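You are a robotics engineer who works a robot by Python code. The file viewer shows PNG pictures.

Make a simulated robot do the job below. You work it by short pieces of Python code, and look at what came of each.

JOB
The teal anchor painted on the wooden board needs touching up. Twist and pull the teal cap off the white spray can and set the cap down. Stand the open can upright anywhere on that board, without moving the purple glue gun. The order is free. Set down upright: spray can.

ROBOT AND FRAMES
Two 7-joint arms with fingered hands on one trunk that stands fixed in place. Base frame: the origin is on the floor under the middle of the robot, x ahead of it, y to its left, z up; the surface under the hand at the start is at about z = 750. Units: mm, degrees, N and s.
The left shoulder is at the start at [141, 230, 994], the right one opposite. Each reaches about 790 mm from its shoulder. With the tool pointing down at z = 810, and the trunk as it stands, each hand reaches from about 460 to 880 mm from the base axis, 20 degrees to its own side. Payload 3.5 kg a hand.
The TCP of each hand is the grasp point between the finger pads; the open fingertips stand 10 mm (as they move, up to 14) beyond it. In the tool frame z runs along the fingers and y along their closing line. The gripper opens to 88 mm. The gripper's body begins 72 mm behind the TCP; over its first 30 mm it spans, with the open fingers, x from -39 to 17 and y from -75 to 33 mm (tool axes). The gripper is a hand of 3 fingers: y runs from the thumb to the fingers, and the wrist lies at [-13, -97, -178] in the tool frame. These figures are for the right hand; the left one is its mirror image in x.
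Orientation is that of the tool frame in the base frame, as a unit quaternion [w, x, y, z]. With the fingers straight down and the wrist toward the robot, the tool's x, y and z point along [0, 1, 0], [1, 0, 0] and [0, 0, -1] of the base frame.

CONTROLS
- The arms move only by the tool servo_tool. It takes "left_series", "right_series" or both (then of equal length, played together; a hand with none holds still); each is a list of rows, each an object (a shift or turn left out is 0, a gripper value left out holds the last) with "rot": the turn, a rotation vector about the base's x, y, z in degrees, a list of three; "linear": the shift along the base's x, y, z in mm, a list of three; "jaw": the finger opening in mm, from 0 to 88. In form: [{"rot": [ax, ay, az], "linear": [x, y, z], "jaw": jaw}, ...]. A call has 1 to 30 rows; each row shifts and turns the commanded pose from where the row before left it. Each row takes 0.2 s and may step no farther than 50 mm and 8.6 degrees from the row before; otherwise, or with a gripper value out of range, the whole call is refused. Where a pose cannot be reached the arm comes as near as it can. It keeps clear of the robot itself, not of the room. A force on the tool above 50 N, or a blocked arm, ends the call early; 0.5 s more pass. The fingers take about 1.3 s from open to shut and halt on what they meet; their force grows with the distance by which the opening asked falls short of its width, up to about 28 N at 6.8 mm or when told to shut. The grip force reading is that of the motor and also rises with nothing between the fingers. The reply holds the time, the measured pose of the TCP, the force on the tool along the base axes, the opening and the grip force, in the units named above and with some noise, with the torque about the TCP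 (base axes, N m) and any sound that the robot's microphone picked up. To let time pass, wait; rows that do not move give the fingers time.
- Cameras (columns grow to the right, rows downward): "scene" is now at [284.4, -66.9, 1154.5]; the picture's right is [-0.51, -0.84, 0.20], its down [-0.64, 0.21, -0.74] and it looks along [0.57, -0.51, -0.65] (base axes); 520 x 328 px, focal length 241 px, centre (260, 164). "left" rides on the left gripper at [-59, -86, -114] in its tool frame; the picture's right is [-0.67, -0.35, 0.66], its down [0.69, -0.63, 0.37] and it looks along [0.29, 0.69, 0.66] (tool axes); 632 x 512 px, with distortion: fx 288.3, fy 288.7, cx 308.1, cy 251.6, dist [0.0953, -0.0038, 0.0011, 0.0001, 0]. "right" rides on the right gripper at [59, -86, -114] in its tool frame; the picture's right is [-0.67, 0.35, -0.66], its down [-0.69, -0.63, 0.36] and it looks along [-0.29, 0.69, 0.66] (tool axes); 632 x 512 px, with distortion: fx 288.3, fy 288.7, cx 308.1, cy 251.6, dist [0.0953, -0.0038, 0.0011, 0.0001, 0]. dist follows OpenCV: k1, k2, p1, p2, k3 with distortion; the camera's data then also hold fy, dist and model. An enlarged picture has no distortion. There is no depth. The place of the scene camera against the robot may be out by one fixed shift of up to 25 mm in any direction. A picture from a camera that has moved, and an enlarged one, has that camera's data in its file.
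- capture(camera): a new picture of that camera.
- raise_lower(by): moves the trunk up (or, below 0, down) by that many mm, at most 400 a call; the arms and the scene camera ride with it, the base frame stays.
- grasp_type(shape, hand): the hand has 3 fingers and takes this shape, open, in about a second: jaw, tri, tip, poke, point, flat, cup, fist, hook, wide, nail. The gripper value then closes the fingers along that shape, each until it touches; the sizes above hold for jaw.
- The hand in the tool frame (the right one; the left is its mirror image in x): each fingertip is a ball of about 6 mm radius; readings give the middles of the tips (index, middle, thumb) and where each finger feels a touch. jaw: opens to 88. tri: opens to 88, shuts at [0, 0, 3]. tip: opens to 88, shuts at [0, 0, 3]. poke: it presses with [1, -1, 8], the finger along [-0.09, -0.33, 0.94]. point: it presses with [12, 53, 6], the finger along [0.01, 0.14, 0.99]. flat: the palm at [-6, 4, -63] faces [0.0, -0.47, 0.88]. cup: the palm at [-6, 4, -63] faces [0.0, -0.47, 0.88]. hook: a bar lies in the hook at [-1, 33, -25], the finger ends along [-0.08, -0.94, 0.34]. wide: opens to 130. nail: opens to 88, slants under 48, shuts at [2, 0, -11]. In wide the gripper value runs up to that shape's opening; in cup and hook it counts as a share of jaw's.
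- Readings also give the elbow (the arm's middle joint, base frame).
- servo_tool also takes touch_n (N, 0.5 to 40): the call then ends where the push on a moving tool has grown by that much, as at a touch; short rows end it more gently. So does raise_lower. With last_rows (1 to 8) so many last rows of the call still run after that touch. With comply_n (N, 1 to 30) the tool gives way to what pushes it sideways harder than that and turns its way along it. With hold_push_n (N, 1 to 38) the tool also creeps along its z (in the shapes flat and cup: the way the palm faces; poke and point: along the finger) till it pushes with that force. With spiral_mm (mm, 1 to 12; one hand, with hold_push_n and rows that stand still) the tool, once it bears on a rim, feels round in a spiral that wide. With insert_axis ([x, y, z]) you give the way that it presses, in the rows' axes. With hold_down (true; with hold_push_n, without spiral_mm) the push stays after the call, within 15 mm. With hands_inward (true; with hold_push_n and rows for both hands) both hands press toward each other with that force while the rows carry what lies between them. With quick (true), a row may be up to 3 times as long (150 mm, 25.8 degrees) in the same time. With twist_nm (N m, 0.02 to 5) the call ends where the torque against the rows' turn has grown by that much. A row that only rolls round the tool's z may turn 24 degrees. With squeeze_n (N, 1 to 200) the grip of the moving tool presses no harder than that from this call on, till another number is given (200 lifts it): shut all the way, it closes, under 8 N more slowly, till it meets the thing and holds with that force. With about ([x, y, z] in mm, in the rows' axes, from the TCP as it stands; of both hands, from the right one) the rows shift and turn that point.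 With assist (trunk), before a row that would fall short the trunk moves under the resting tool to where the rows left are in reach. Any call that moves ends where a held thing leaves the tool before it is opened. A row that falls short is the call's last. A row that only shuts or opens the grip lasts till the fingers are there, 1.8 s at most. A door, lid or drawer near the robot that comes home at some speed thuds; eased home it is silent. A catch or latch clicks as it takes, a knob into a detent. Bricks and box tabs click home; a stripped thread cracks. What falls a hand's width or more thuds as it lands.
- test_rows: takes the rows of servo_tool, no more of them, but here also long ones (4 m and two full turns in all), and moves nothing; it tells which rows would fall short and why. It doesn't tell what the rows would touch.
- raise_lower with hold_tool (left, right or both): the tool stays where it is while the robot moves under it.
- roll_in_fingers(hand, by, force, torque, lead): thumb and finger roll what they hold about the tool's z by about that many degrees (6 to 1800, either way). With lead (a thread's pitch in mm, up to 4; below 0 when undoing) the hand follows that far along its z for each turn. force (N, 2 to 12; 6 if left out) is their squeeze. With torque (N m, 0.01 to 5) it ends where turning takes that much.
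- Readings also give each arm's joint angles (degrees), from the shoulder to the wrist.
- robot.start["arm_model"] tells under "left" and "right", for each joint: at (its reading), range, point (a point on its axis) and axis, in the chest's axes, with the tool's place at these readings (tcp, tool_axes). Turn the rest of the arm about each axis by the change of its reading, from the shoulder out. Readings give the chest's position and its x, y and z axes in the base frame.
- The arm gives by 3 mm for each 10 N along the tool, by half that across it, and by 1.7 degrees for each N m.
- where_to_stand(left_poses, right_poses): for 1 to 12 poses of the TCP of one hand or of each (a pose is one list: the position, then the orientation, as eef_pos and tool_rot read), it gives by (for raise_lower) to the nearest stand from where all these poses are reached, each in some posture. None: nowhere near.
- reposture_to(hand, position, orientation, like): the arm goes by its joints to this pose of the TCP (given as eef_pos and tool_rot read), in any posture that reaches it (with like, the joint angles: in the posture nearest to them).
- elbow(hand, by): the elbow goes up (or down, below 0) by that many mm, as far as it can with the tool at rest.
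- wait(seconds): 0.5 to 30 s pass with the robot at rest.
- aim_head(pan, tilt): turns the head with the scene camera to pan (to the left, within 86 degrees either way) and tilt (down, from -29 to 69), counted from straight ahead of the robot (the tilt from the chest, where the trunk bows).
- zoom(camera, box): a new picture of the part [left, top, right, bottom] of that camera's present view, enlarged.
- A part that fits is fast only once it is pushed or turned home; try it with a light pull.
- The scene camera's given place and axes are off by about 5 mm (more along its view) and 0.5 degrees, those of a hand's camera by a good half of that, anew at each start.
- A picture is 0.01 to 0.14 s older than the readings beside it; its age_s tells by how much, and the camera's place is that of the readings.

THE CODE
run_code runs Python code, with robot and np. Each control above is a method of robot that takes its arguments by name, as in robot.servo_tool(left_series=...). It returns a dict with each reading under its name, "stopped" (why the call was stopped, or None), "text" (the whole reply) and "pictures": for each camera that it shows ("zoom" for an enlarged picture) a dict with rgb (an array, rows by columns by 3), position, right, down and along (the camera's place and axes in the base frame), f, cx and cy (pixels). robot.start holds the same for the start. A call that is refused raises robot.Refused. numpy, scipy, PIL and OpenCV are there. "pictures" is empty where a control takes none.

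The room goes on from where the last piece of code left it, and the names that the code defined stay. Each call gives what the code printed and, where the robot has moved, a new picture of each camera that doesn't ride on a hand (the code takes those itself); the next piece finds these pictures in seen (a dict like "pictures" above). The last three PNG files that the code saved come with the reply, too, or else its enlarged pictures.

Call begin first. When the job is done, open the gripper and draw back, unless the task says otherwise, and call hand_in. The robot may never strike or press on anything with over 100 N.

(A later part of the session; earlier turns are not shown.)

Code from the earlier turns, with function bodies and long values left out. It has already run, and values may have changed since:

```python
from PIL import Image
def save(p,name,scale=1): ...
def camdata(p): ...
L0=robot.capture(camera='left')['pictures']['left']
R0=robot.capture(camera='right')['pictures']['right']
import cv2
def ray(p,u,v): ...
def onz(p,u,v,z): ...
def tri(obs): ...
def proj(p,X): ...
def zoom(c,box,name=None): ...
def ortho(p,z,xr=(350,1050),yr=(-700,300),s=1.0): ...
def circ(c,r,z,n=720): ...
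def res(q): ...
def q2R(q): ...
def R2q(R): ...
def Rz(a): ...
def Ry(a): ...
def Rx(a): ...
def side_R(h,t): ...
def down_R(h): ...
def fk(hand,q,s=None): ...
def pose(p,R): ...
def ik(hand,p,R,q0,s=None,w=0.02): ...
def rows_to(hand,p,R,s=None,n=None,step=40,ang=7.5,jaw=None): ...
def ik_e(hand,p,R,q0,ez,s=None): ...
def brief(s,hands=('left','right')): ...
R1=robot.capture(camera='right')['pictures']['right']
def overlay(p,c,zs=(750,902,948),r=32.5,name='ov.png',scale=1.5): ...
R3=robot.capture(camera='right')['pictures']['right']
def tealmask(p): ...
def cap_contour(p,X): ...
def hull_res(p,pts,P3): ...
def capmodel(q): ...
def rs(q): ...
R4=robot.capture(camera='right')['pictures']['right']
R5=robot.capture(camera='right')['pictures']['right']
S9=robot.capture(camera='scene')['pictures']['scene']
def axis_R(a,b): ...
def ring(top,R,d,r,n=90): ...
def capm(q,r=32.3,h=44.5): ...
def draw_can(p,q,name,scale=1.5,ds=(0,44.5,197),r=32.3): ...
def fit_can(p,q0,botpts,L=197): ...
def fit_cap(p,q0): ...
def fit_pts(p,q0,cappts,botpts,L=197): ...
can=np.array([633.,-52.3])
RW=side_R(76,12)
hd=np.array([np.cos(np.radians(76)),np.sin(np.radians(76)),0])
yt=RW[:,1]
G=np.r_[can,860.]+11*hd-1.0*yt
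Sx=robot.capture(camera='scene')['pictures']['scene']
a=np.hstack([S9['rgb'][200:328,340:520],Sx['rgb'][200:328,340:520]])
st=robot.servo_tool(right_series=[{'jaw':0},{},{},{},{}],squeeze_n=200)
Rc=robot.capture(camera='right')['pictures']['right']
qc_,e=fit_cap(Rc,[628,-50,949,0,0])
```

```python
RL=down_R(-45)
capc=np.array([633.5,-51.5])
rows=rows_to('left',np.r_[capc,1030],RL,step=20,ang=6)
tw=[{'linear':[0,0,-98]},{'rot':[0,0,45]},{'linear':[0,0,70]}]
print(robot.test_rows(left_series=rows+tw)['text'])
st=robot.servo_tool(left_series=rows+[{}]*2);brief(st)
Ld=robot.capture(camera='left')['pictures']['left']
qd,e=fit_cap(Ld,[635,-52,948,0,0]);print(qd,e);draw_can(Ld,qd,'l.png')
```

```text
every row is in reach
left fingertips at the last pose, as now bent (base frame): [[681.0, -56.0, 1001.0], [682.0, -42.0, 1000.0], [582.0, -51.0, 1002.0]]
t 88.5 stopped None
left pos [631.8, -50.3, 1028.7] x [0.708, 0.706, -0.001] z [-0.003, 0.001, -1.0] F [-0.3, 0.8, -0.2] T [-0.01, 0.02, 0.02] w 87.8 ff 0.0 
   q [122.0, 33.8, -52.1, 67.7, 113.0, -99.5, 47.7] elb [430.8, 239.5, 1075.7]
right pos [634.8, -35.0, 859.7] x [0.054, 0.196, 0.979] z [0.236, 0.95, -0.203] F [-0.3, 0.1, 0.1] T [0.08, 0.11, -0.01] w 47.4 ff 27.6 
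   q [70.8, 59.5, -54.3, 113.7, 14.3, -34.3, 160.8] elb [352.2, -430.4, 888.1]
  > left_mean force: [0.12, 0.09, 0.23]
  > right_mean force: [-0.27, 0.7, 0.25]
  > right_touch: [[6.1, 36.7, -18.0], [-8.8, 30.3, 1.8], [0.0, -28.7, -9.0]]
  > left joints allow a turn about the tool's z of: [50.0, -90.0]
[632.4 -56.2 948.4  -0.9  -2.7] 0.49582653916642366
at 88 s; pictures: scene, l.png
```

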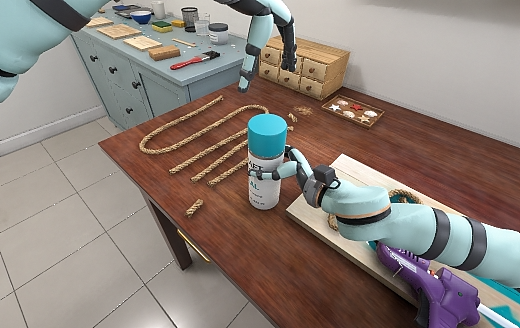

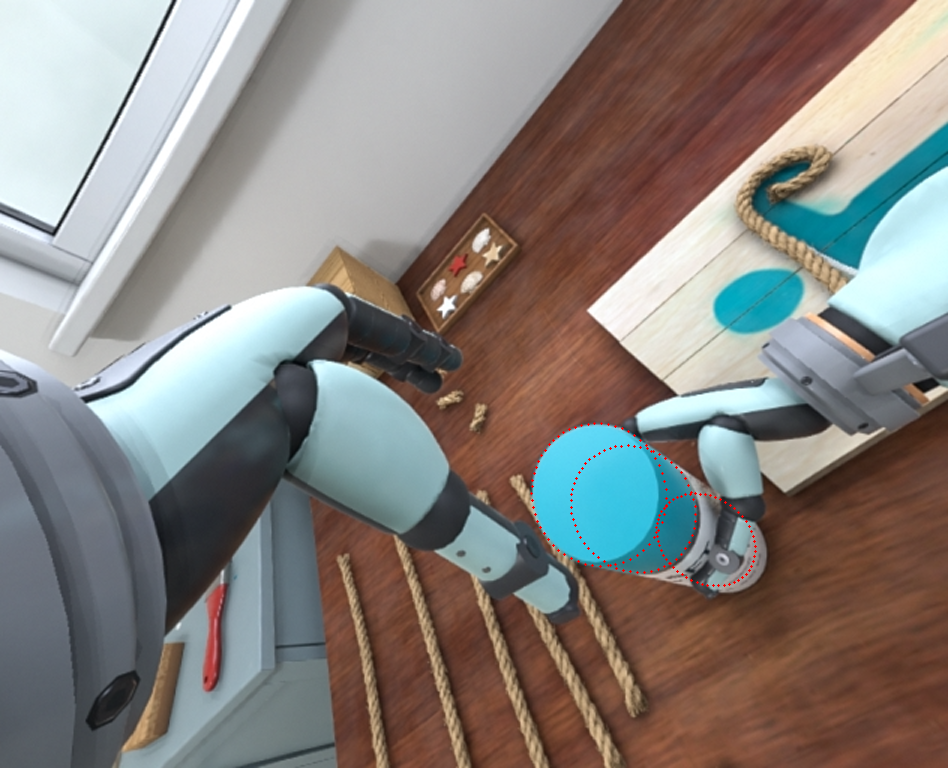

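```python
LG=np.array([632.5,-53.2,931.])
st=robot.servo_tool(left_series=rows_to('left',[LG[0],LG[1],972],RL,step=12)+[{}]*2);brief(st,['left'])
st=robot.servo_tool(left_series=rows_to('left',LG,RL,step=5)+[{}]*2,touch_n=2);brief(st)
Ld=robot.capture(camera='left')['pictures']['left'];Rd=robot.capture(camera='right')['pictures']['right']
save(Ld,'l.png',1.5);save(Rd,'r.png',1.5)
zs=zoom('scene',[180,70,390,220],'zs.png')
```

```text
t 89.9 stopped None
left pos [633.9, -52.7, 974.4] x [0.708, 0.706, -0.001] z [-0.003, 0.001, -1.0] F [0.3, -0.1, -0.5] T [0.0, -0.01, -0.03] w 87.8 ff 0.1 
   q [115.3, 34.7, -53.4, 74.8, 106.9, -94.2, 48.8] elb [439.1, 255.5, 1044.0]
  > left_mean force: [0.4, 0.27, -0.25]
  > right_mean force: [-0.44, 0.06, -0.06]
  > right_touch: [[5.8, 36.1, -17.4], [-8.9, 29.9, 2.3], [-0.3, -29.0, -9.4]]
  > left joints allow a turn about the tool's z of: [60.0, -90.0]
t 92.3 stopped None
left pos [632.1, -52.7, 932.1] x [0.709, 0.705, 0.006] z [0.006, 0.002, -1.0] F [0.2, 1.0, 0.9] T [-0.02, 0.03, 0.03] w 87.8 ff 0.1 
   q [110.3, 35.3, -54.6, 80.2, 101.4, -90.2, 49.9] elb [442.4, 266.4, 1014.5]
right pos [634.8, -35.0, 859.7] x [0.054, 0.196, 0.979] z [0.236, 0.95, -0.203] F [-0.7, -0.1, -0.4] T [0.1, 0.09, -0.02] w 47.4 ff 28.3 
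   q [70.8, 59.5, -54.3, 113.7, 14.3, -34.3, 160.8] elb [349.4, -429.7, 890.7]
  > left_mean force: [0.23, -0.57, 0.39]
  > right_mean force: [-0.21, 0.43, -0.14]
  > right_touch: [[5.7, 36.6, -18.1], [-9.4, 30.3, 1.5], [-0.1, -28.6, -9.6]]
  > left joints allow a turn about the tool's z of: [70.0, -100.0]
at 92 s; pictures: scene, l.png, r.png, zs.png
```

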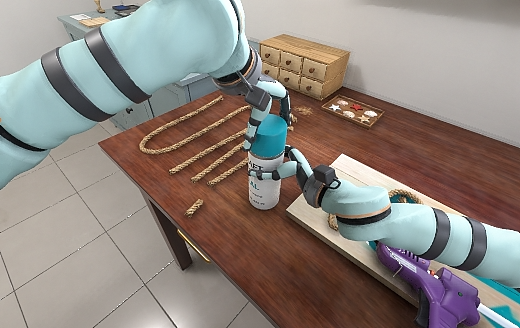

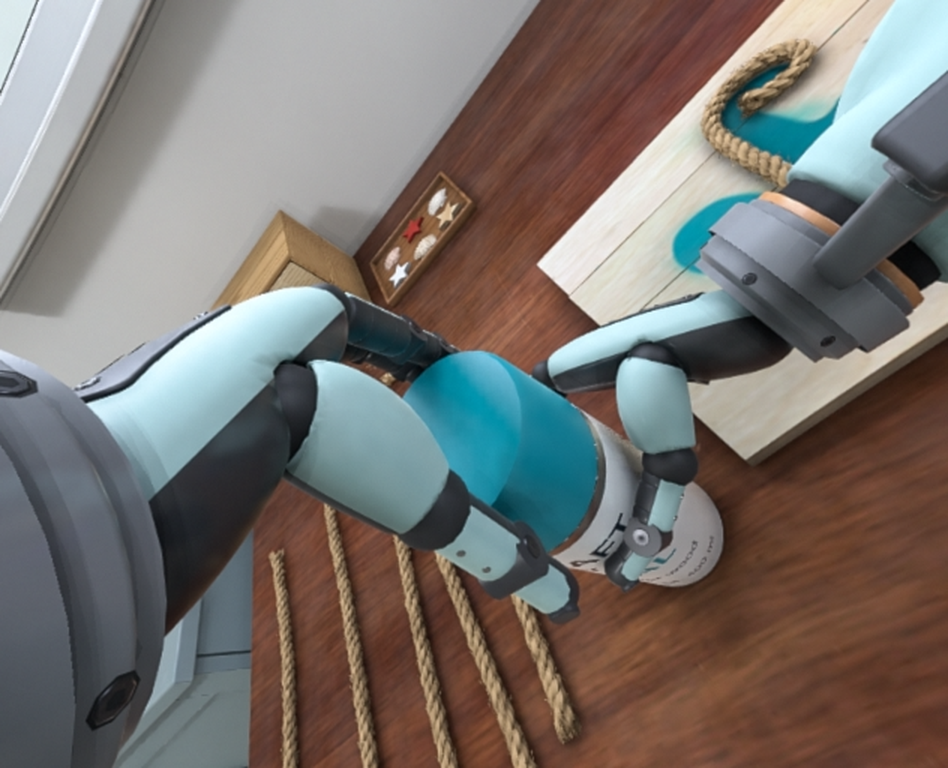

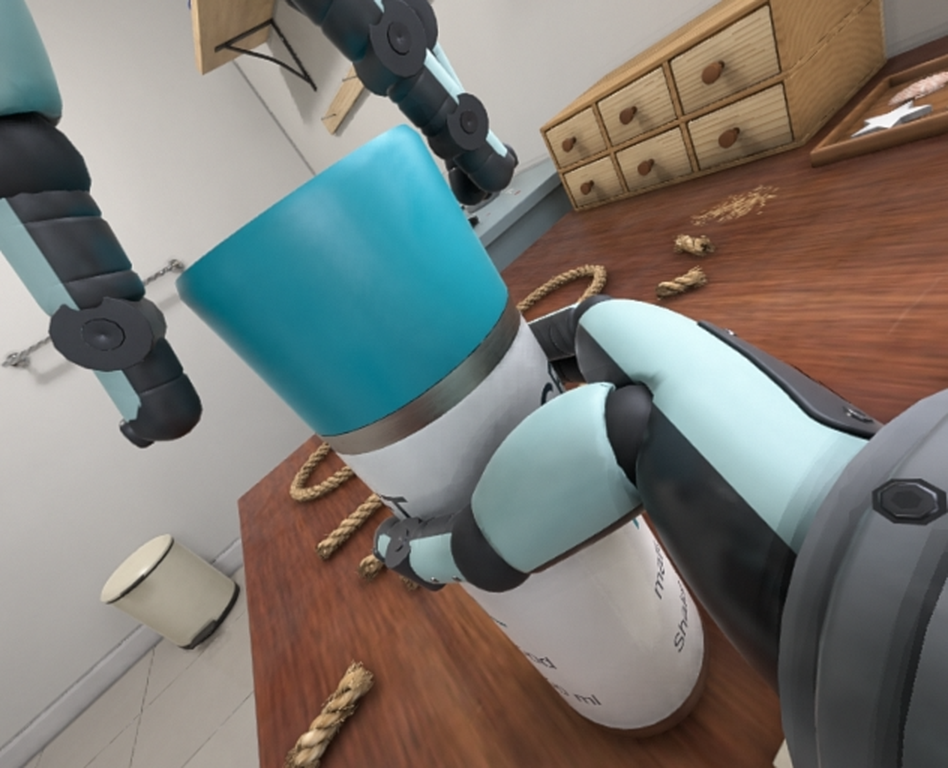

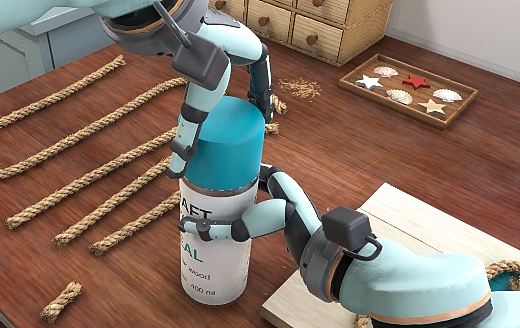

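```python
st=robot.servo_tool(left_series=[{'linear':[0,0,-1.5]}]*2+[{}]);
st=robot.servo_tool(left_series=[{'jaw':0},{},{},{}],squeeze_n=10);brief(st);print(st['left_fingertips'])
Rd=robot.capture(camera='right')['pictures']['right'];save(Rd,'r.png',1.5)
zs=zoom('scene',[180,70,390,220],'zs.png')
```

```text
t 95.0 stopped None
left pos [630.9, -54.4, 927.6] x [0.707, 0.707, 0.003] z [0.004, -0.0, -1.0] F [-1.0, -0.2, 0.3] T [-0.01, 0.01, -0.01] w 57.1 ff 10.3 
   q [110.1, 35.0, -54.7, 80.0, 101.0, -89.9, 49.8] elb [440.3, 263.8, 1014.5]
right pos [634.9, -35.0, 859.7] x [0.055, 0.199, 0.979] z [0.235, 0.95, -0.206] F [1.3, 0.3, -0.5] T [0.11, 0.11, 0.06] w 47.3 ff 28.3 
   q [70.9, 59.6, -54.3, 113.6, 14.4, -34.2, 160.8] elb [349.4, -429.7, 890.7]
  > left_mean force: [-0.59, 0.34, 0.01]
  > left_touch: [[-4.5, 32.0, 3.1], [9.1, 30.9, 3.2], [-0.7, -31.3, 2.7]]
  > right_mean force: [0.06, 0.37, -0.1]
  > right_touch: [[6.6, 36.0, -18.0], [-8.8, 30.4, 2.5], [-0.1, -28.6, -9.1]]
  > left joints allow a turn about the tool's z of: [70.0, -100.0]
[[-5.1, 34.6, 3.4], [9.2, 34.7, 3.0], [0.4, -35.6, 2.2]]
at 95 s; pictures: scene, r.png, zs.png
```

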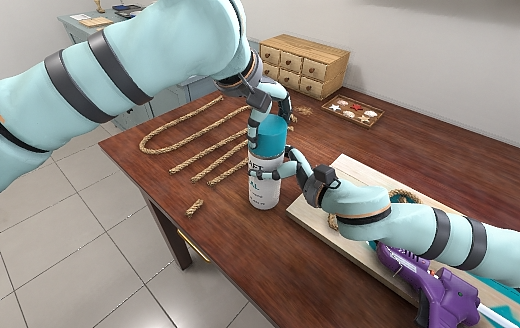

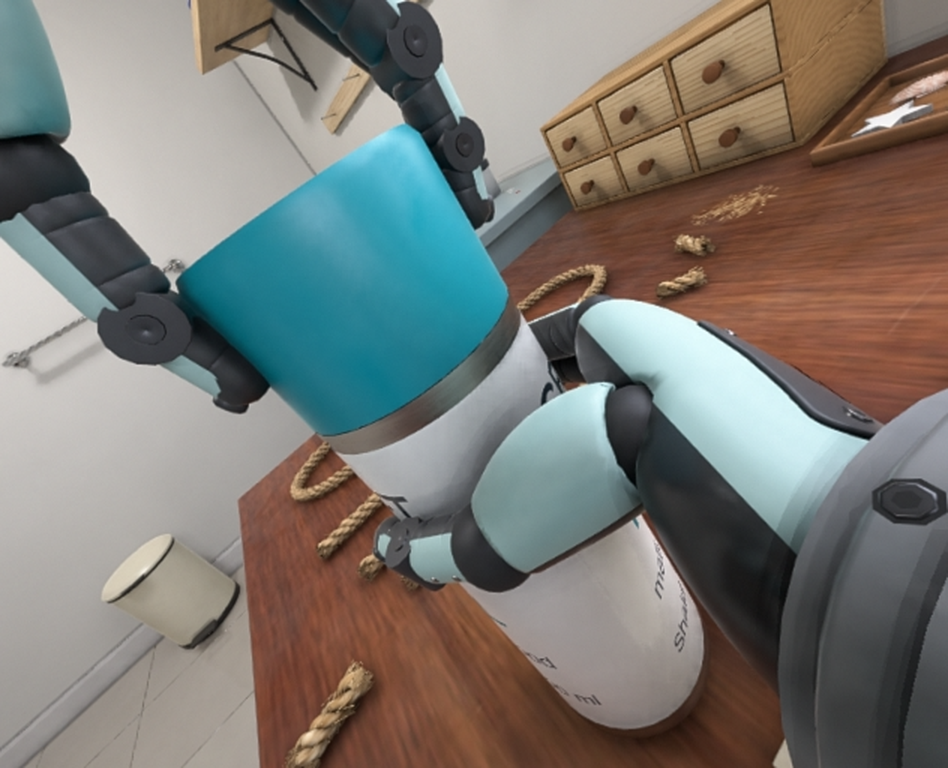

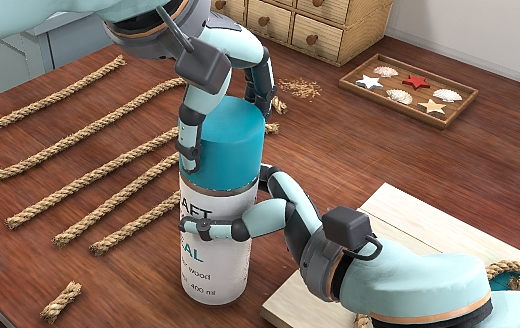

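```python
st=robot.servo_tool(left_series=[{'jaw':0},{},{},{}],squeeze_n=200);brief(st)
def short(s): print(s['time_s'],s['stopped'],'L',s['left_eef_pos'],'h',round(np.degrees(np.arctan2(*q2R(s['left_tool_rot'])[[1,0],1])),1),'F',s['left_wrist_force'],'T',s['left_wrist_torque'],s['left_gripper_width'],s['left_finger_force'],'| R',s['right_eef_pos'],'F',s['right_wrist_force'],'T',s['right_wrist_torque'],s['right_gripper_width'],[l for l in s['text'].split('\n') if 'sound' in l or 'heard' in l or 'touch' in l])
for i in range(3):
    st=robot.servo_tool(left_series=[{'rot':[0,0,2.5]}]*2,twist_nm=1.2);short(st)
    if st['stopped']: break
Rd=robot.capture(camera='right')['pictures']['right'];save(Rd,'r.png',1.5)
zs=zoom('scene',[180,70,390,220],'zs.png')
```

```text
t 96.0 stopped None
left pos [630.6, -54.4, 927.9] x [0.708, 0.706, 0.004] z [0.003, 0.003, -1.0] F [-3.0, 0.8, -0.3] T [0.02, 0.0, -0.01] w 51.9 ff 28.1 
   q [110.1, 35.0, -54.7, 80.0, 101.1, -89.9, 49.8] elb [440.3, 263.8, 1014.5]
right pos [634.9, -34.7, 861.6] x [0.055, 0.197, 0.979] z [0.233, 0.951, -0.204] F [3.3, -0.2, -0.3] T [0.11, 0.11, 0.06] w 47.5 ff 28.3 
   q [70.9, 59.6, -54.4, 113.5, 14.4, -33.9, 160.7] elb [349.4, -429.7, 890.7]
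  > left_mean force: [-2.24, 0.98, -0.15]
  > left_touch: [[-4.2, 31.6, 2.8], [9.1, 32.5, 3.3], [0.5, -32.6, 3.0]]
  > right_mean force: [1.77, -0.2, -0.18]
  > right_touch: [[6.1, 35.3, -18.0], [-9.6, 30.5, 2.7], [0.3, -29.9, -10.0]]
  > left joints allow a turn about the tool's z of: [70.0, -100.0]
96.6 None L [630.7, -55.7, 928.7] h -40.5 F [-2.5, -0.2, 0.4] T [-0.04, -0.02, -0.24] 51.4 27.8 | R [634.7, -34.7, 861.5] F [3.3, 0.5, 1.3] T [0.08, 0.11, 0.26] 47.0 ['left_touch: [[-5.7, 31.3, 3.4], [8.5, 32.9, 3.4], [2.3, -30.7, 2.7]]', 'right_touch: [[6.2, 35.9, -18.2], [-8.6, 31.0, 2.0], [-0.9, -28.8, -9.3]]']
97.4 None L [630.9, -55.9, 928.7] h -35.6 F [-2.1, -0.4, 0.8] T [-0.03, 0.0, -0.3] 50.6 27.5 | R [634.7, -34.6, 861.5] F [2.8, -1.3, 0.8] T [0.07, 0.13, 0.35] 47.0 ['left_touch: [[-4.9, 31.9, 3.4], [8.4, 32.8, 3.2], [2.1, -32.2, 2.4]]', 'right_touch: [[6.1, 35.6, -17.9], [-8.7, 30.0, 2.1], [-0.3, -29.4, -8.4]]']
98.1 None L [632.9, -55.6, 928.5] h -30.8 F [-3.5, -0.4, -0.3] T [-0.03, -0.02, -0.48] 50.5 28.2 | R [634.4, -34.0, 860.2] F [3.1, 1.2, 0.7] T [0.05, 0.16, 0.53] 46.8 ['left_touch: [[-5.0, 31.5, 3.5], [9.2, 31.6, 2.9], [0.9, -32.6, 1.8]]', 'right_touch: [[6.6, 36.7, -18.7], [-9.2, 29.8, 2.3], [0.6, -28.6, -9.2]]']
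at 98 s; pictures: scene, r.png, zs.png
```

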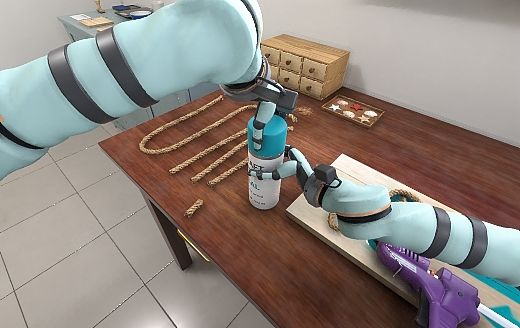

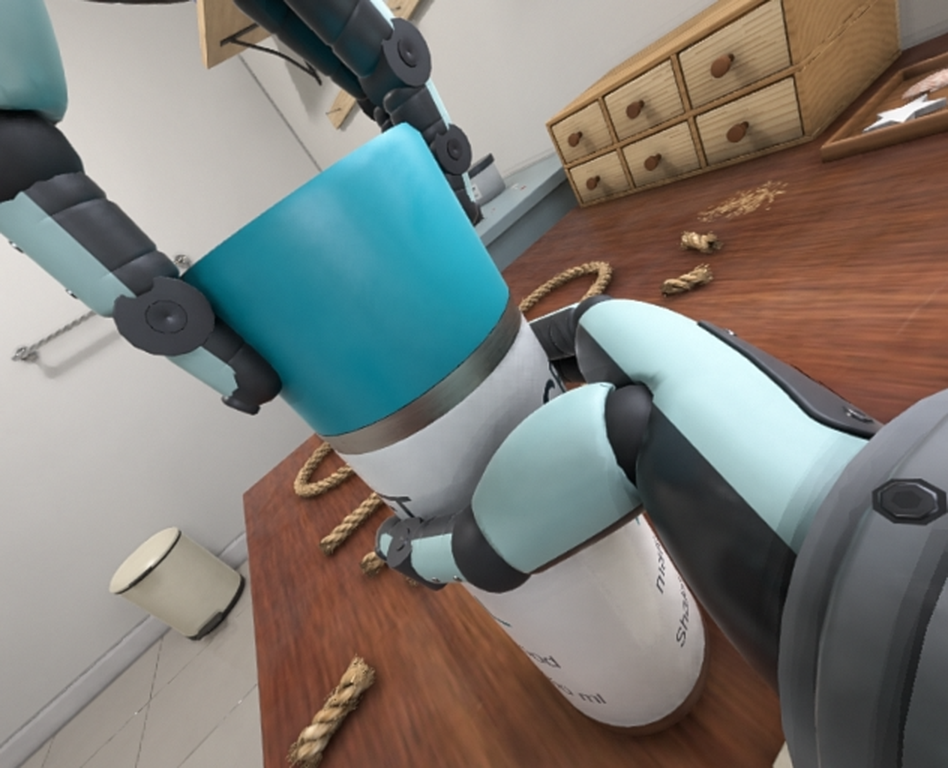

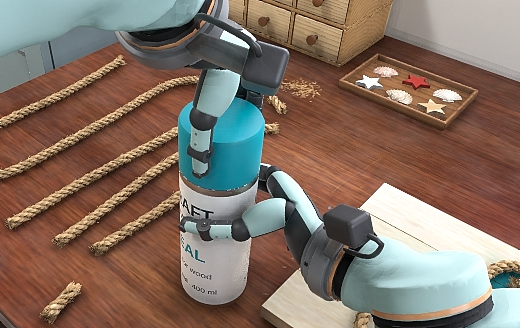

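```python
for i in range(4):
    st=robot.servo_tool(left_series=[{'rot':[0,0,2.5],'linear':[0,0,1.0]}]*2);short(st)
    if st['stopped'] or abs(st['left_wrist_force'][2])>22 or abs(st['left_wrist_torque'][2])>1.1: break
Rd=robot.capture(camera='right')['pictures']['right'];save(Rd,'r.png',1.5)
zs=zoom('scene',[180,70,390,220],'zs.png')
```

```text
98.8 None L [632.5, -55.1, 928.8] h -25.6 F [-0.5, -1.2, -2.6] T [-0.02, -0.05, -0.47] 50.5 28.2 | R [634.1, -33.7, 860.2] F [-0.2, 1.2, 1.9] T [0.08, 0.17, 0.46] 46.6 ['left_touch: [[-4.7, 31.9, 3.1], [9.0, 31.2, 2.7], [-0.2, -31.7, 2.5]]', 'right_touch: [[6.9, 34.9, -17.9], [-9.4, 30.3, 1.7], [0.3, -28.7, -8.9]]']
99.7 None L [631.2, -55.1, 933.4] h -20.2 F [2.2, 0.7, 0.6] T [0.06, -0.04, -0.02] 49.3 28.5 | R [634.0, -36.2, 860.9] F [-1.5, -0.5, 0.0] T [0.07, 0.06, -0.01] 46.4 ['left_touch: [[-3.0, 31.9, 2.9], [10.0, 31.2, 3.3], [-7.6, -30.8, 1.7]]', 'right_touch: [[6.1, 34.8, -17.2], [-9.5, 28.3, 1.9], [-0.1, -28.9, -9.0]]', 'heard: pop']
100.6 None L [631.5, -54.6, 934.0] h -15.0 F [1.3, -0.2, 0.3] T [0.02, 0.0, 0.03] 49.4 27.8 | R [634.3, -35.8, 860.8] F [-1.0, -1.6, 2.0] T [0.05, 0.1, -0.01] 46.4 ['left_touch: [[-3.4, 32.0, 3.1], [10.2, 32.5, 2.7], [-1.0, -31.1, 1.5]]', 'right_touch: [[6.0, 35.6, -18.3], [-9.7, 29.5, 1.7], [-0.5, -28.6, -8.3]]']
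101.2 None L [630.7, -55.5, 938.3] h -10.1 F [0.8, -0.3, -0.5] T [0.01, 0.03, 0.01] 49.4 27.6 | R [634.5, -35.9, 860.8] F [0.5, -0.3, 1.5] T [0.1, -0.05, 0.0] 46.5 ['left_touch: [[-3.3, 31.9, 2.7], [10.1, 32.0, 3.5], [0.3, -31.3, 2.7]]', 'right_touch: [[5.2, 34.9, -18.7], [-9.2, 30.9, 2.5], [0.2, -29.0, -8.9]]']
at 101 s; pictures: scene, r.png, zs.png
```

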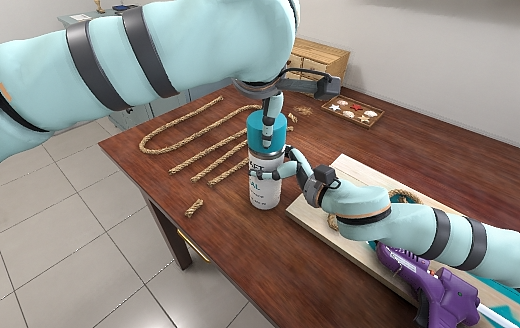

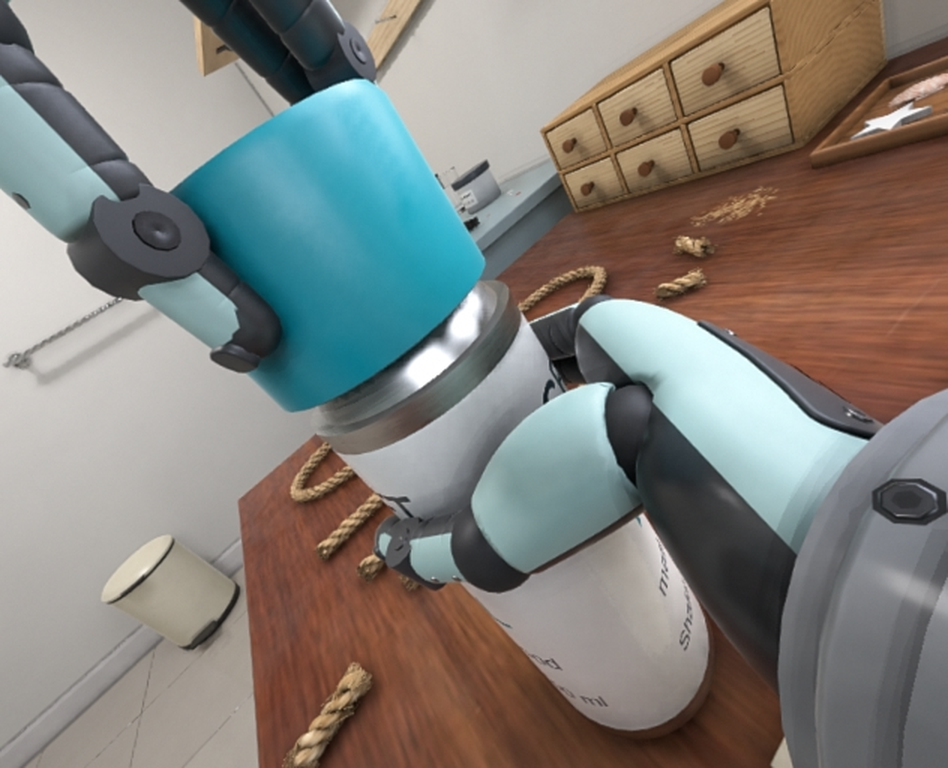

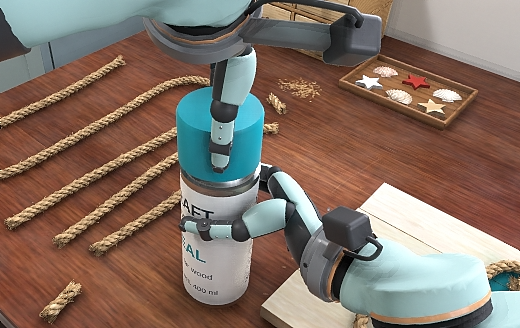

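```python
st=robot.servo_tool(left_series=[{'linear':[0,0,6]}]*10+[{}]*2);brief(st)
Rd=robot.capture(camera='right')['pictures']['right'];save(Rd,'r.png',1.5)
Ld=robot.capture(camera='left')['pictures']['left'];save(Ld,'l.png',1.5)
zs=zoom('scene',[180,50,390,220],'zs.png')
```

```text
t 104.1 stopped None
left pos [629.6, -54.2, 997.2] x [0.17, 0.985, 0.006] z [0.003, 0.005, -1.0] F [0.4, 0.4, -0.1] T [0.01, -0.01, -0.04] w 49.3 ff 27.8 
   q [126.2, 32.6, -64.7, 75.1, 105.2, -107.6, 94.0] elb [429.3, 230.0, 1091.1]
right pos [634.5, -35.8, 860.8] x [0.054, 0.198, 0.979] z [0.234, 0.95, -0.205] F [0.9, 0.9, 0.8] T [0.07, -0.03, 0.01] w 46.5 ff 28.1 
   q [70.7, 59.5, -54.2, 113.6, 14.1, -34.2, 160.8] elb [353.4, -433.2, 888.8]
  > left_mean force: [-0.2, -0.03, -0.17]
  > left_touch: [[-4.2, 32.0, 3.5], [8.6, 33.0, 3.5], [1.6, -31.6, 1.4]]
  > right_mean force: [0.12, -0.53, 0.77]
  > right_touch: [[6.0, 34.9, -17.2], [-10.1, 29.2, 2.0], [0.6, -28.8, -8.8]]
  > left joints allow a turn about the tool's z of: [90.0, -50.0]
at 104 s; pictures: scene, r.png, l.png, zs.png
```

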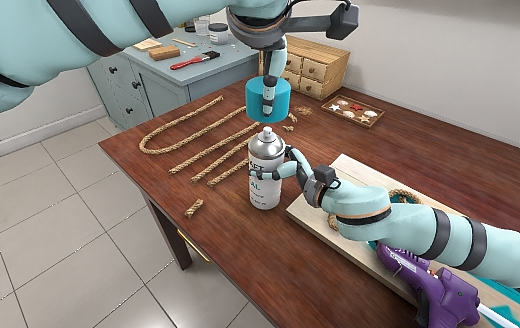

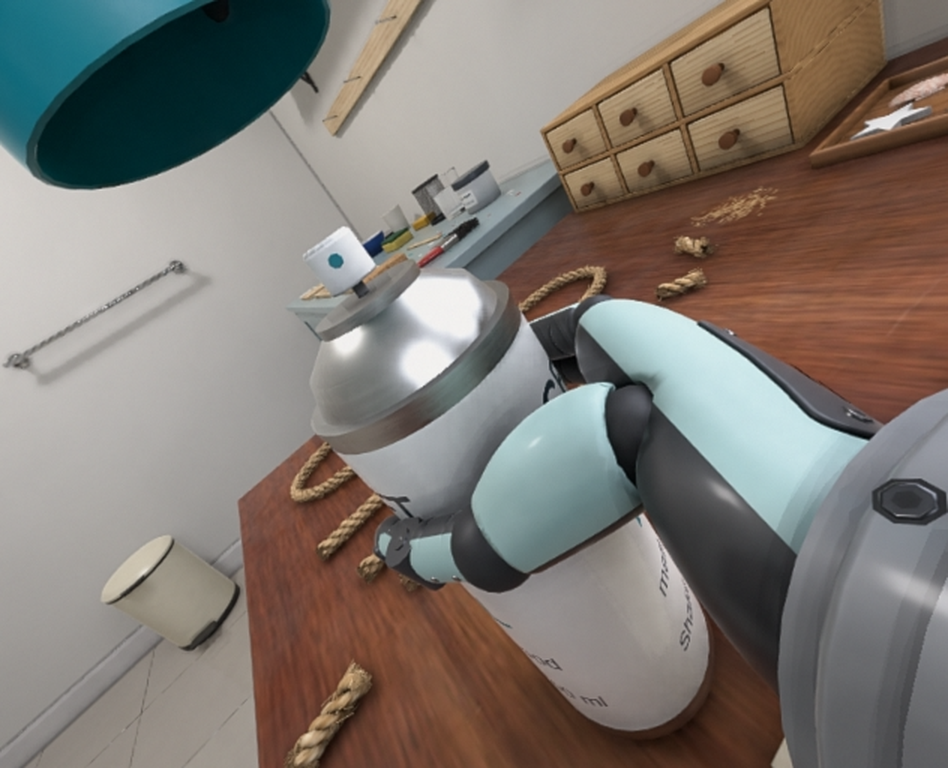

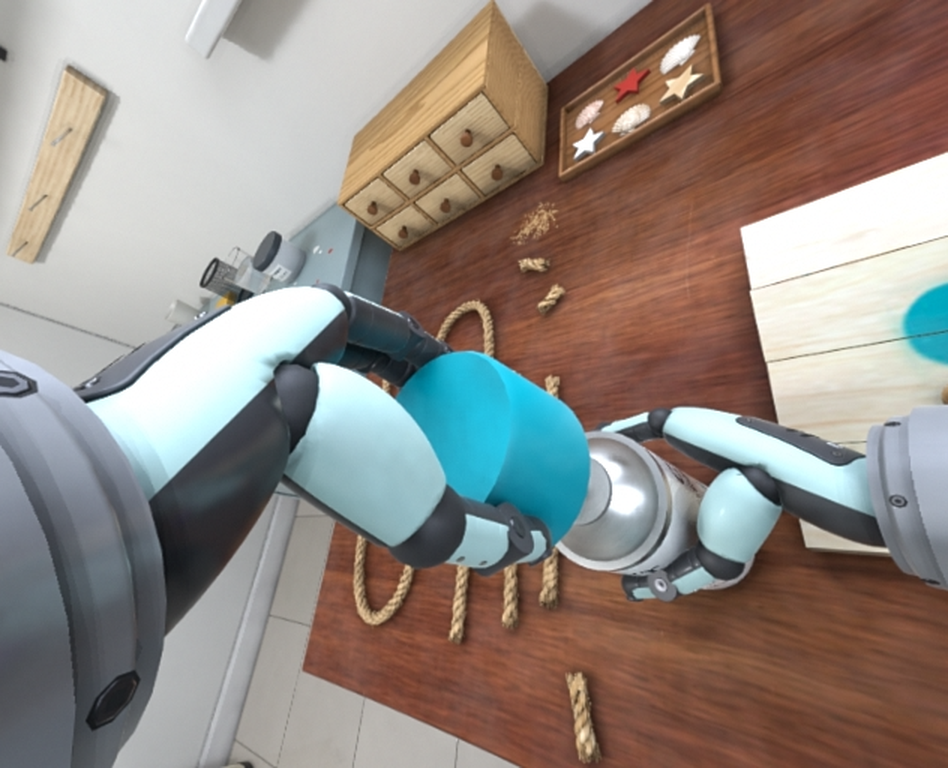

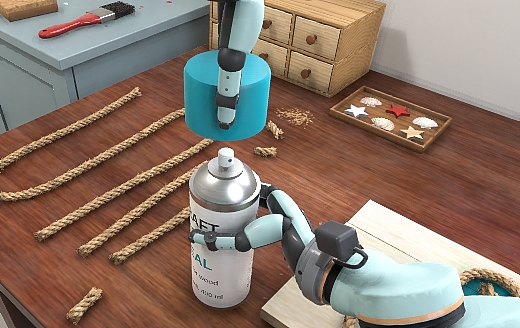

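```python
print('cornerFL',tri([(R0,321/1.5,276/1.5),(R1,459/1.5,653/1.5),(R3,440/1.5,613/1.5),(R4,559/1.5,594/1.5),(R5,674/1.5,591/1.5)]))
print('cornerFL L',tri([(L0,792/1.5,159/1.5),(Ld,741/1.5,228/1.5)]), onz(Ld,741/1.5,228/1.5,770))
RL2=q2R(st['left_tool_rot'])
st=robot.servo_tool(left_series=rows_to('left',[600,110,1030],down_R(-20),step=16)+[{}]*2);brief(st,['left'])
st=robot.aim_head(pan=-20,tilt=22)
im=ortho(R0,770,xr=(480,800),yr=(-420,-60),s=2.5)
place=np.array([684,-266.])
cv2.circle(im,(int((-60-place[1])*2.5),int((800-place[0])*2.5)),int(33*2.5),(255,0,0),2)
Image.fromarray(im).save('o1.png')
```

```text
cornerFL (array([ 752.2, -260.1,  768.6]), [2.4, 2.3, 3.0, 2.0, 0.9])
cornerFL L (array([ 751.7, -259. ,  780.8]), [0.2, 0.2]) [ 758.7 -264.5  770. ]
t 107.5 stopped None
left pos [600.9, 109.3, 1030.2] x [0.341, 0.94, -0.006] z [0.006, -0.008, -1.0] F [-0.2, -0.5, 1.3] T [0.01, 0.0, 0.03] w 49.0 ff 27.8 
   q [117.1, 61.6, -52.9, 96.9, 116.9, -107.8, 77.5] elb [392.2, 383.5, 1081.2]
  > left_mean force: [0.14, -0.01, -0.2]
  > left_touch: [[-4.8, 32.3, 2.7], [9.2, 32.1, 3.3], [0.0, -31.0, 1.6]]
  > right_mean force: [-0.07, 0.05, 1.1]
  > right_touch: [[6.9, 34.8, -18.5], [-10.5, 30.4, 0.9], [-0.6, -29.0, -8.7]]
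  > left joints allow a turn about the tool's z of: [80.0, -90.0]
at 109 s; pictures: scene, o1.png
```

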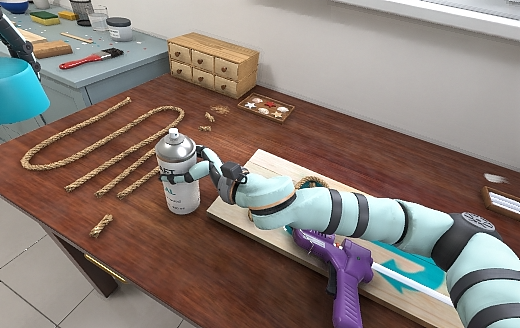

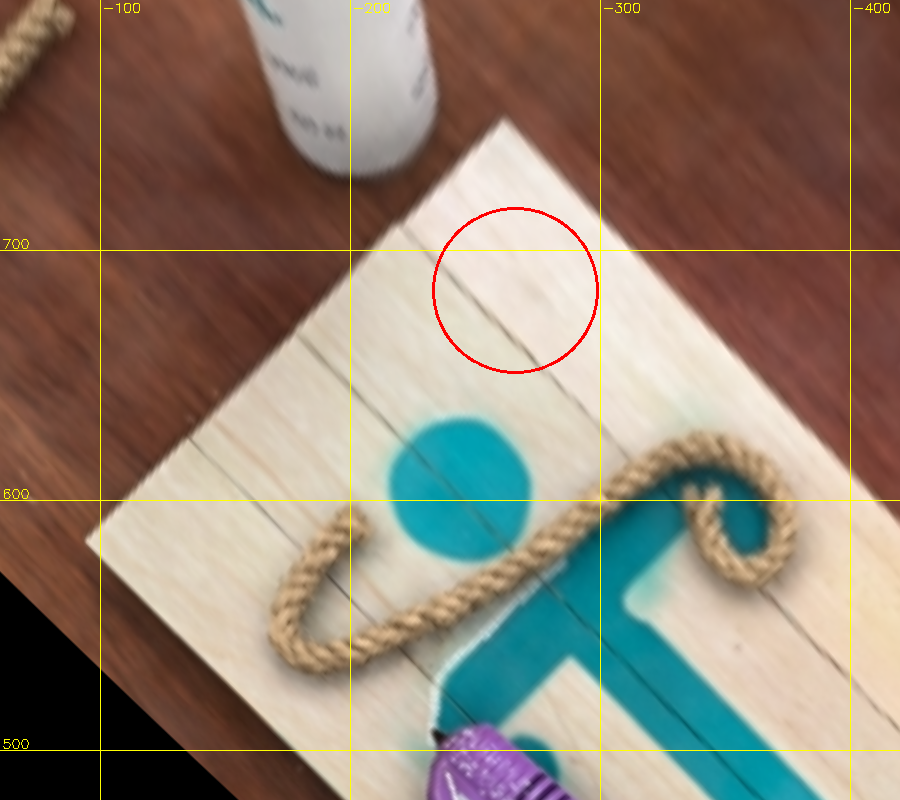

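```python
Re=robot.capture(camera='right')['pictures']['right']
st=robot.servo_tool(right_series=[{'linear':[0,0,4]}]*2+[{'linear':[0,0,9]}]*6+[{}]*2);brief(st,['right'])
Rf=robot.capture(camera='right')['pictures']['right']
Image.fromarray(np.hstack([Re['rgb'],Rf['rgb']])).save('r.png')
place=np.array([677.,-263.])
RP=side_R(56,12);hdp=np.array([np.cos(np.radians(56)),np.sin(np.radians(56)),0])
TP=np.r_[place,922.]+17.5*hdp-3.6*RP[:,1];print(TP)
print(robot.test_rows(right_series=rows_to('right',TP,RP,step=16)+[{'linear':[0,0,-45]},{'linear':[float(v) for v in -80*hdp]}])['text'])
```

```text
t 110.8 stopped None
right pos [635.7, -32.9, 922.6] x [0.053, 0.199, 0.979] z [0.233, 0.95, -0.206] F [-0.7, 0.2, -3.0] T [0.11, 0.03, 0.02] w 46.0 ff 28.1 
   q [74.9, 60.9, -48.0, 116.3, 31.9, -40.0, 151.3] elb [358.4, -431.6, 908.8]
  > left_mean force: [0.08, 0.1, -0.34]
  > left_touch: [[-4.2, 32.1, 3.5], [9.2, 33.8, 3.0], [-0.5, -31.1, 2.5]]
  > right_mean force: [0.14, 0.34, -3.23]
  > right_touch: [[6.8, 35.6, -19.1], [-9.5, 29.0, 1.8], [-1.5, -28.9, -9.6]]
  > right joints allow a turn about the tool's z of: [110.0, -360.0]
[ 683.8 -246.5  922. ]
every row is in reach
right fingertips at the last pose, as now bent (base frame): [[667.0, -332.0, 881.0], [665.0, -333.0, 868.0], [615.0, -298.0, 876.0]]
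at 111 s; pictures: scene, r.png
```

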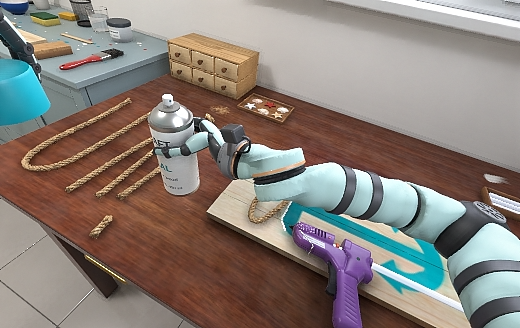

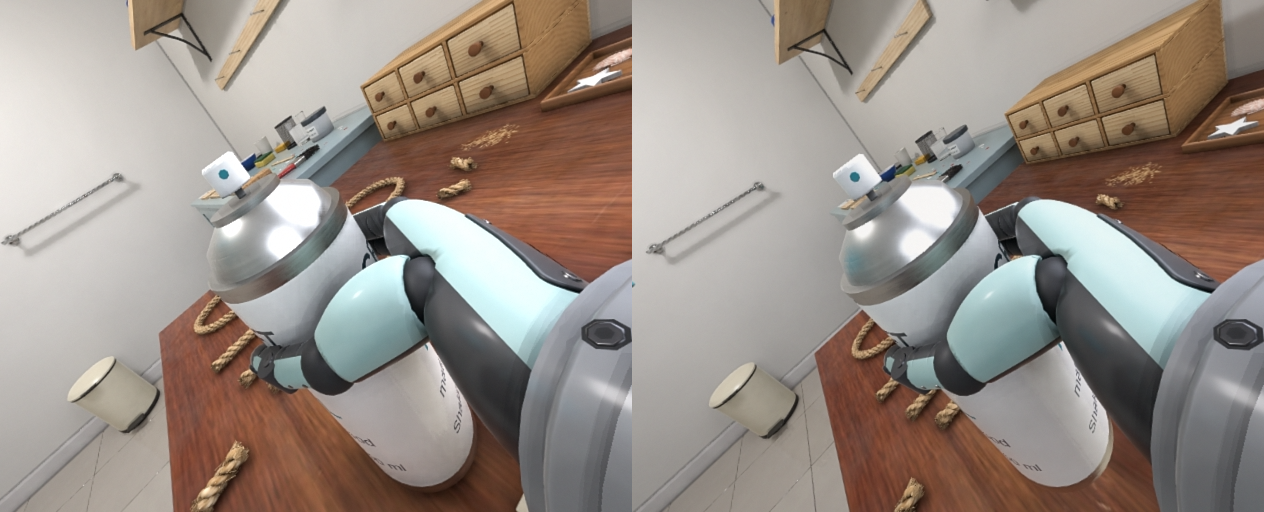

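```python
st=robot.servo_tool(right_series=rows_to('right',TP,RP,step=16)+[{}]);brief(st,['right'])
if st['right_elbow'][2]<935:
    st=robot.elbow(hand='right',by=35);brief(st,['right'])
Rg=robot.capture(camera='right')['pictures']['right']
Image.fromarray(np.hstack([Re['rgb'],Rg['rgb']])).save('r.png')
zs=zoom('scene',[180,60,420,240],'zs.png')
```

```text
t 114.3 stopped None
right pos [683.1, -249.7, 921.5] x [0.113, 0.173, 0.978] z [0.546, 0.812, -0.207] F [0.1, 0.6, -2.3] T [0.08, -0.07, -0.02] w 46.2 ff 28.1 
   q [53.0, 78.9, -27.7, 110.9, 33.0, -30.7, 148.9] elb [266.6, -508.3, 929.0]
  > left_touch: [[-4.5, 32.3, 2.9], [7.1, 32.2, 3.2], [2.1, -31.6, 2.4]]
  > right_touch: [[5.4, 34.7, -18.2], [-10.6, 29.0, 1.1], [-0.1, -29.5, -9.7]]
  > right joints allow a turn about the tool's z of: [110.0, -360.0]
t 115.2 stopped None
right pos [683.6, -250.2, 921.8] x [0.116, 0.169, 0.979] z [0.544, 0.814, -0.204] F [-0.2, -0.3, -3.3] T [0.05, -0.01, -0.02] w 46.2 ff 27.8 
   q [60.9, 84.9, -39.9, 111.4, 22.4, -27.8, 164.0] elb [269.5, -511.7, 958.8]
  > left_touch: [[-4.3, 32.2, 3.0], [8.1, 31.7, 3.0], [-1.2, -31.1, 1.9]]
  > right_touch: [[6.1, 34.6, -18.5], [-9.8, 29.6, 1.3], [0.3, -29.0, -9.3]]
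at 115 s; pictures: scene, r.png, zs.png
```

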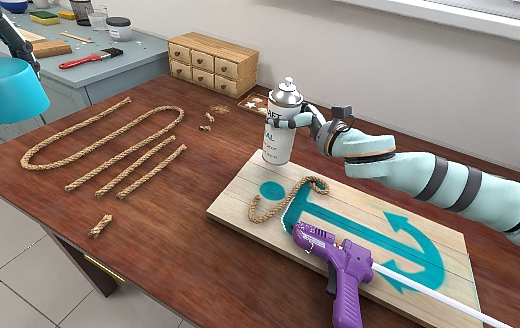

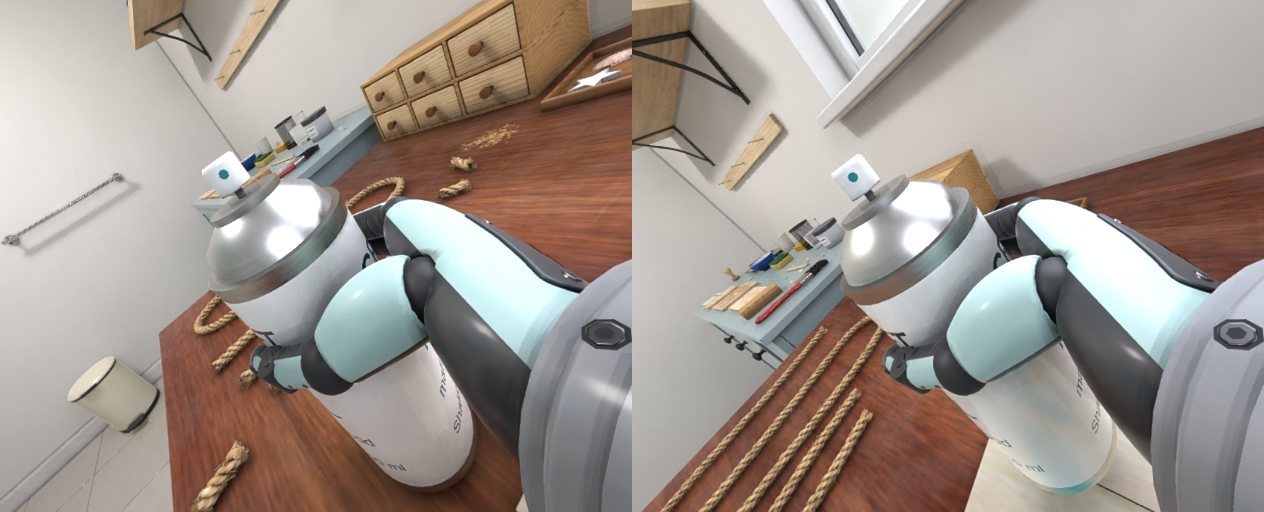

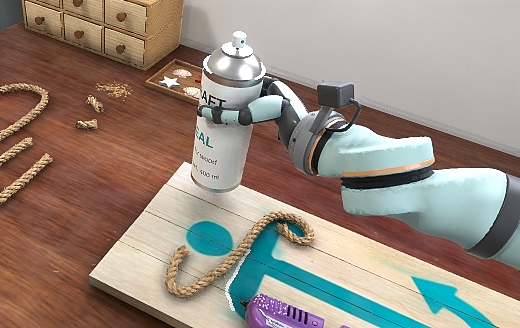

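```python
st=robot.servo_tool(right_series=rows_to('right',[TP[0],TP[1],895],RP,step=7),touch_n=3);brief(st,['right'])
if st['stopped'] is None:
    st=robot.servo_tool(right_series=[{'linear':[0,0,-1.5]}]*16,touch_n=3);brief(st,['right'])
st=robot.wait(seconds=0.6);brief(st,['right'])
Rg=robot.capture(camera='right')['pictures']['right']
Image.fromarray(np.hstack([Re['rgb'],Rg['rgb']])).save('r.png')
zs=zoom('scene',[180,60,420,240],'zs.png')
```

```text
t 116.8 stopped None
right pos [681.2, -247.1, 896.9] x [0.119, 0.176, 0.977] z [0.551, 0.807, -0.212] F [0.3, 1.2, -3.6] T [0.05, -0.07, 0.0] w 46.2 ff 27.4 
   q [53.5, 79.7, -32.9, 111.5, 22.1, -30.0, 159.2] elb [269.2, -508.3, 927.4]
  > left_touch: [[-4.8, 32.5, 3.3], [9.2, 32.2, 3.2], [-0.8, -31.2, 2.4]]
  > right_touch: [[6.5, 34.9, -17.9], [-9.7, 28.9, 0.6], [0.5, -29.8, -8.1]]
  > right joints allow a turn about the tool's z of: [110.0, -360.0]
t 119.6 stopped stopped in row 11 (right hand): the force on the tool changed by as much as was asked; the commanded pose now lies on the row's line, as far along as the tool got
right pos [683.7, -246.1, 881.6] x [0.12, 0.176, 0.977] z [0.551, 0.807, -0.213] F [-0.5, -0.1, -1.5] T [0.09, 0.01, 0.0] w 46.3 ff 28.2 
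   q [47.6, 72.8, -25.1, 110.0, 27.3, -31.0, 147.3] elb [267.2, -495.7, 891.4]
  > left_touch: [[-3.7, 31.6, 3.0], [9.6, 33.2, 2.9], [1.3, -30.7, 2.0]]
  > right_touch: [[6.5, 34.9, -18.0], [-9.5, 29.0, 1.6], [0.4, -28.9, -9.3]]
  > right joints allow a turn about the tool's z of: [110.0, -360.0]
  > stopped in row 11 (right hand): the force on the tool changed by as much as was asked; the commanded pose now lies on the row's line, as far along as the tool got
t 120.2 stopped None
right pos [683.7, -246.1, 881.6] x [0.119, 0.176, 0.977] z [0.551, 0.807, -0.212] F [0.9, 0.5, -1.3] T [0.08, -0.02, -0.01] w 46.3 ff 28.2 
   q [47.6, 72.7, -25.1, 110.0, 27.2, -31.0, 147.3] elb [262.8, -497.3, 893.4]
  > left_mean force: [-0.12, 0.28, 0.43]
  > left_touch: [[-3.8, 32.1, 3.0], [9.5, 33.9, 2.7], [2.0, -30.5, 1.5]]
  > right_mean force: [-0.58, -0.19, -1.11]
  > right_touch: [[6.7, 34.6, -17.9], [-9.7, 29.1, 1.3], [-0.3, -28.6, -9.2]]
at 120 s; pictures: scene, r.png, zs.png
```

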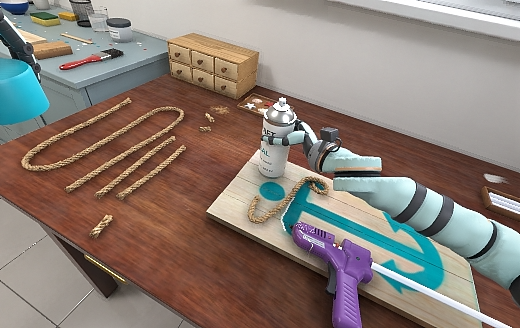

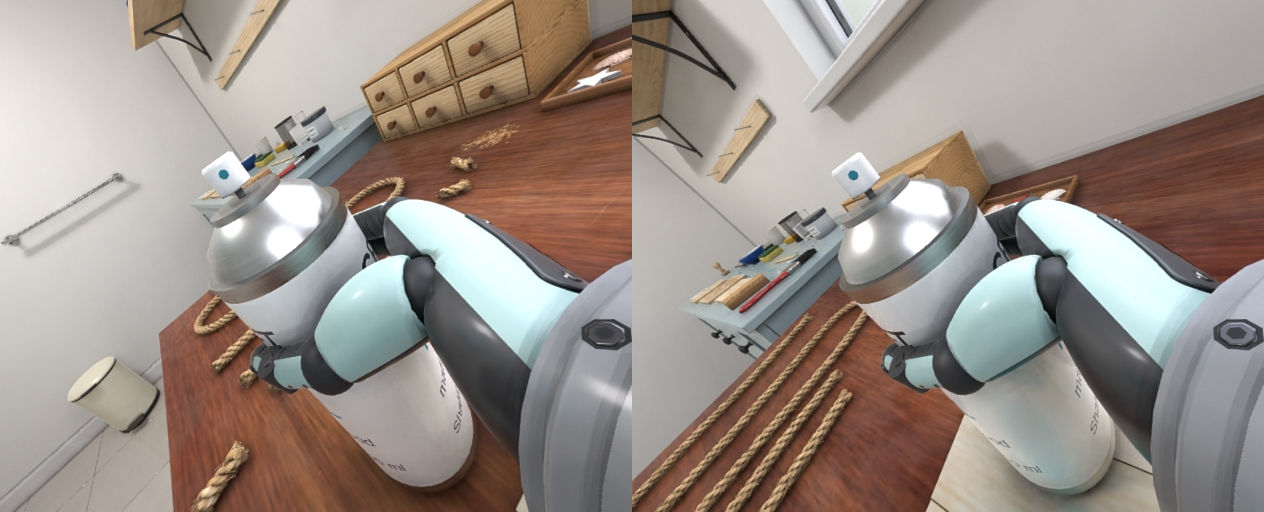

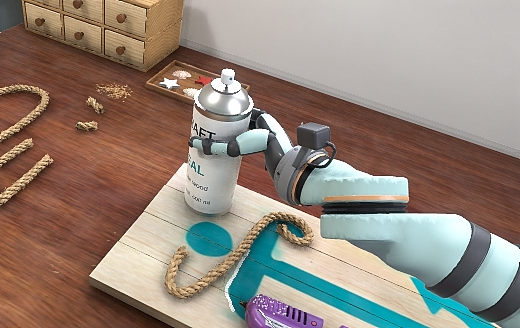

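```python
st=robot.servo_tool(right_series=[{'linear':[0,0,-1.0]},{},{}]);brief(st,['right'])
st=robot.servo_tool(right_series=[{'jaw':60},{'jaw':88},{},{}]);brief(st,['right'])
zs=zoom('scene',[200,80,380,210],'zs.png')
if st['right_gripper_width']>76:
    st=robot.servo_tool(right_series=[{'linear':[float(v) for v in -3*hdp]}]*4+[{'linear':[float(v) for v in -7*hdp+[0,0,2]]}]*9+[{}],touch_n=2);brief(st,['right'])
Rg=robot.capture(camera='right')['pictures']['right'];save(Rg,'r.png',1.5)
zs=zoom('scene',[200,80,380,210],'zs2.png')
```

```text
t 120.9 stopped None
right pos [683.7, -246.1, 881.6] x [0.119, 0.176, 0.977] z [0.551, 0.807, -0.212] F [-0.2, 0.3, -1.4] T [0.09, 0.01, 0.0] w 46.3 ff 27.9 
   q [47.6, 72.7, -25.1, 110.0, 27.2, -31.0, 147.3] elb [262.8, -497.3, 893.4]
  > left_mean force: [-0.19, -0.02, 0.01]
  > left_touch: [[-3.8, 32.1, 3.0], [8.7, 33.2, 3.5], [0.4, -31.7, 2.5]]
  > right_mean force: [-0.5, -0.6, -1.26]
  > right_touch: [[5.0, 35.2, -18.0], [-9.7, 28.7, 1.2], [0.0, -28.9, -9.0]]
  > right joints allow a turn about the tool's z of: [110.0, -360.0]
t 127.5 stopped None
right pos [682.3, -244.6, 881.2] x [0.117, 0.178, 0.977] z [0.551, 0.807, -0.213] F [-0.2, -0.1, 0.1] T [0.01, 0.02, 0.03] w 78.8 ff 0.0 
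   q [47.5, 72.6, -25.1, 110.1, 27.1, -31.1, 147.3] elb [264.6, -499.4, 891.0]
  > left_mean force: [0.04, 0.04, -0.14]
  > left_touch: [[-4.2, 32.3, 2.3], [8.9, 31.9, 3.1], [1.6, -31.3, 1.7]]
  > right_mean force: [0.42, -0.74, 0.34]
  > right_touch: [[8.3, 29.1, -37.1], -, -]
  > right joints allow a turn about the tool's z of: [110.0, -360.0]
t 131.8 stopped None
right pos [640.0, -306.7, 899.4] x [0.117, 0.178, 0.977] z [0.551, 0.807, -0.213] F [0.3, -0.6, 0.5] T [0.02, 0.0, -0.01] w 81.8 ff 0.1 
   q [29.3, 84.2, -10.0, 113.9, 30.4, -20.8, 146.2] elb [202.1, -531.7, 934.6]
  > left_touch: [[-4.2, 31.3, 3.0], [9.5, 31.2, 2.3], [1.2, -31.7, 2.2]]
  > right joints allow a turn about the tool's z of: [110.0, -360.0]
at 133 s; pictures: scene, zs.png, r.png, zs2.png
```

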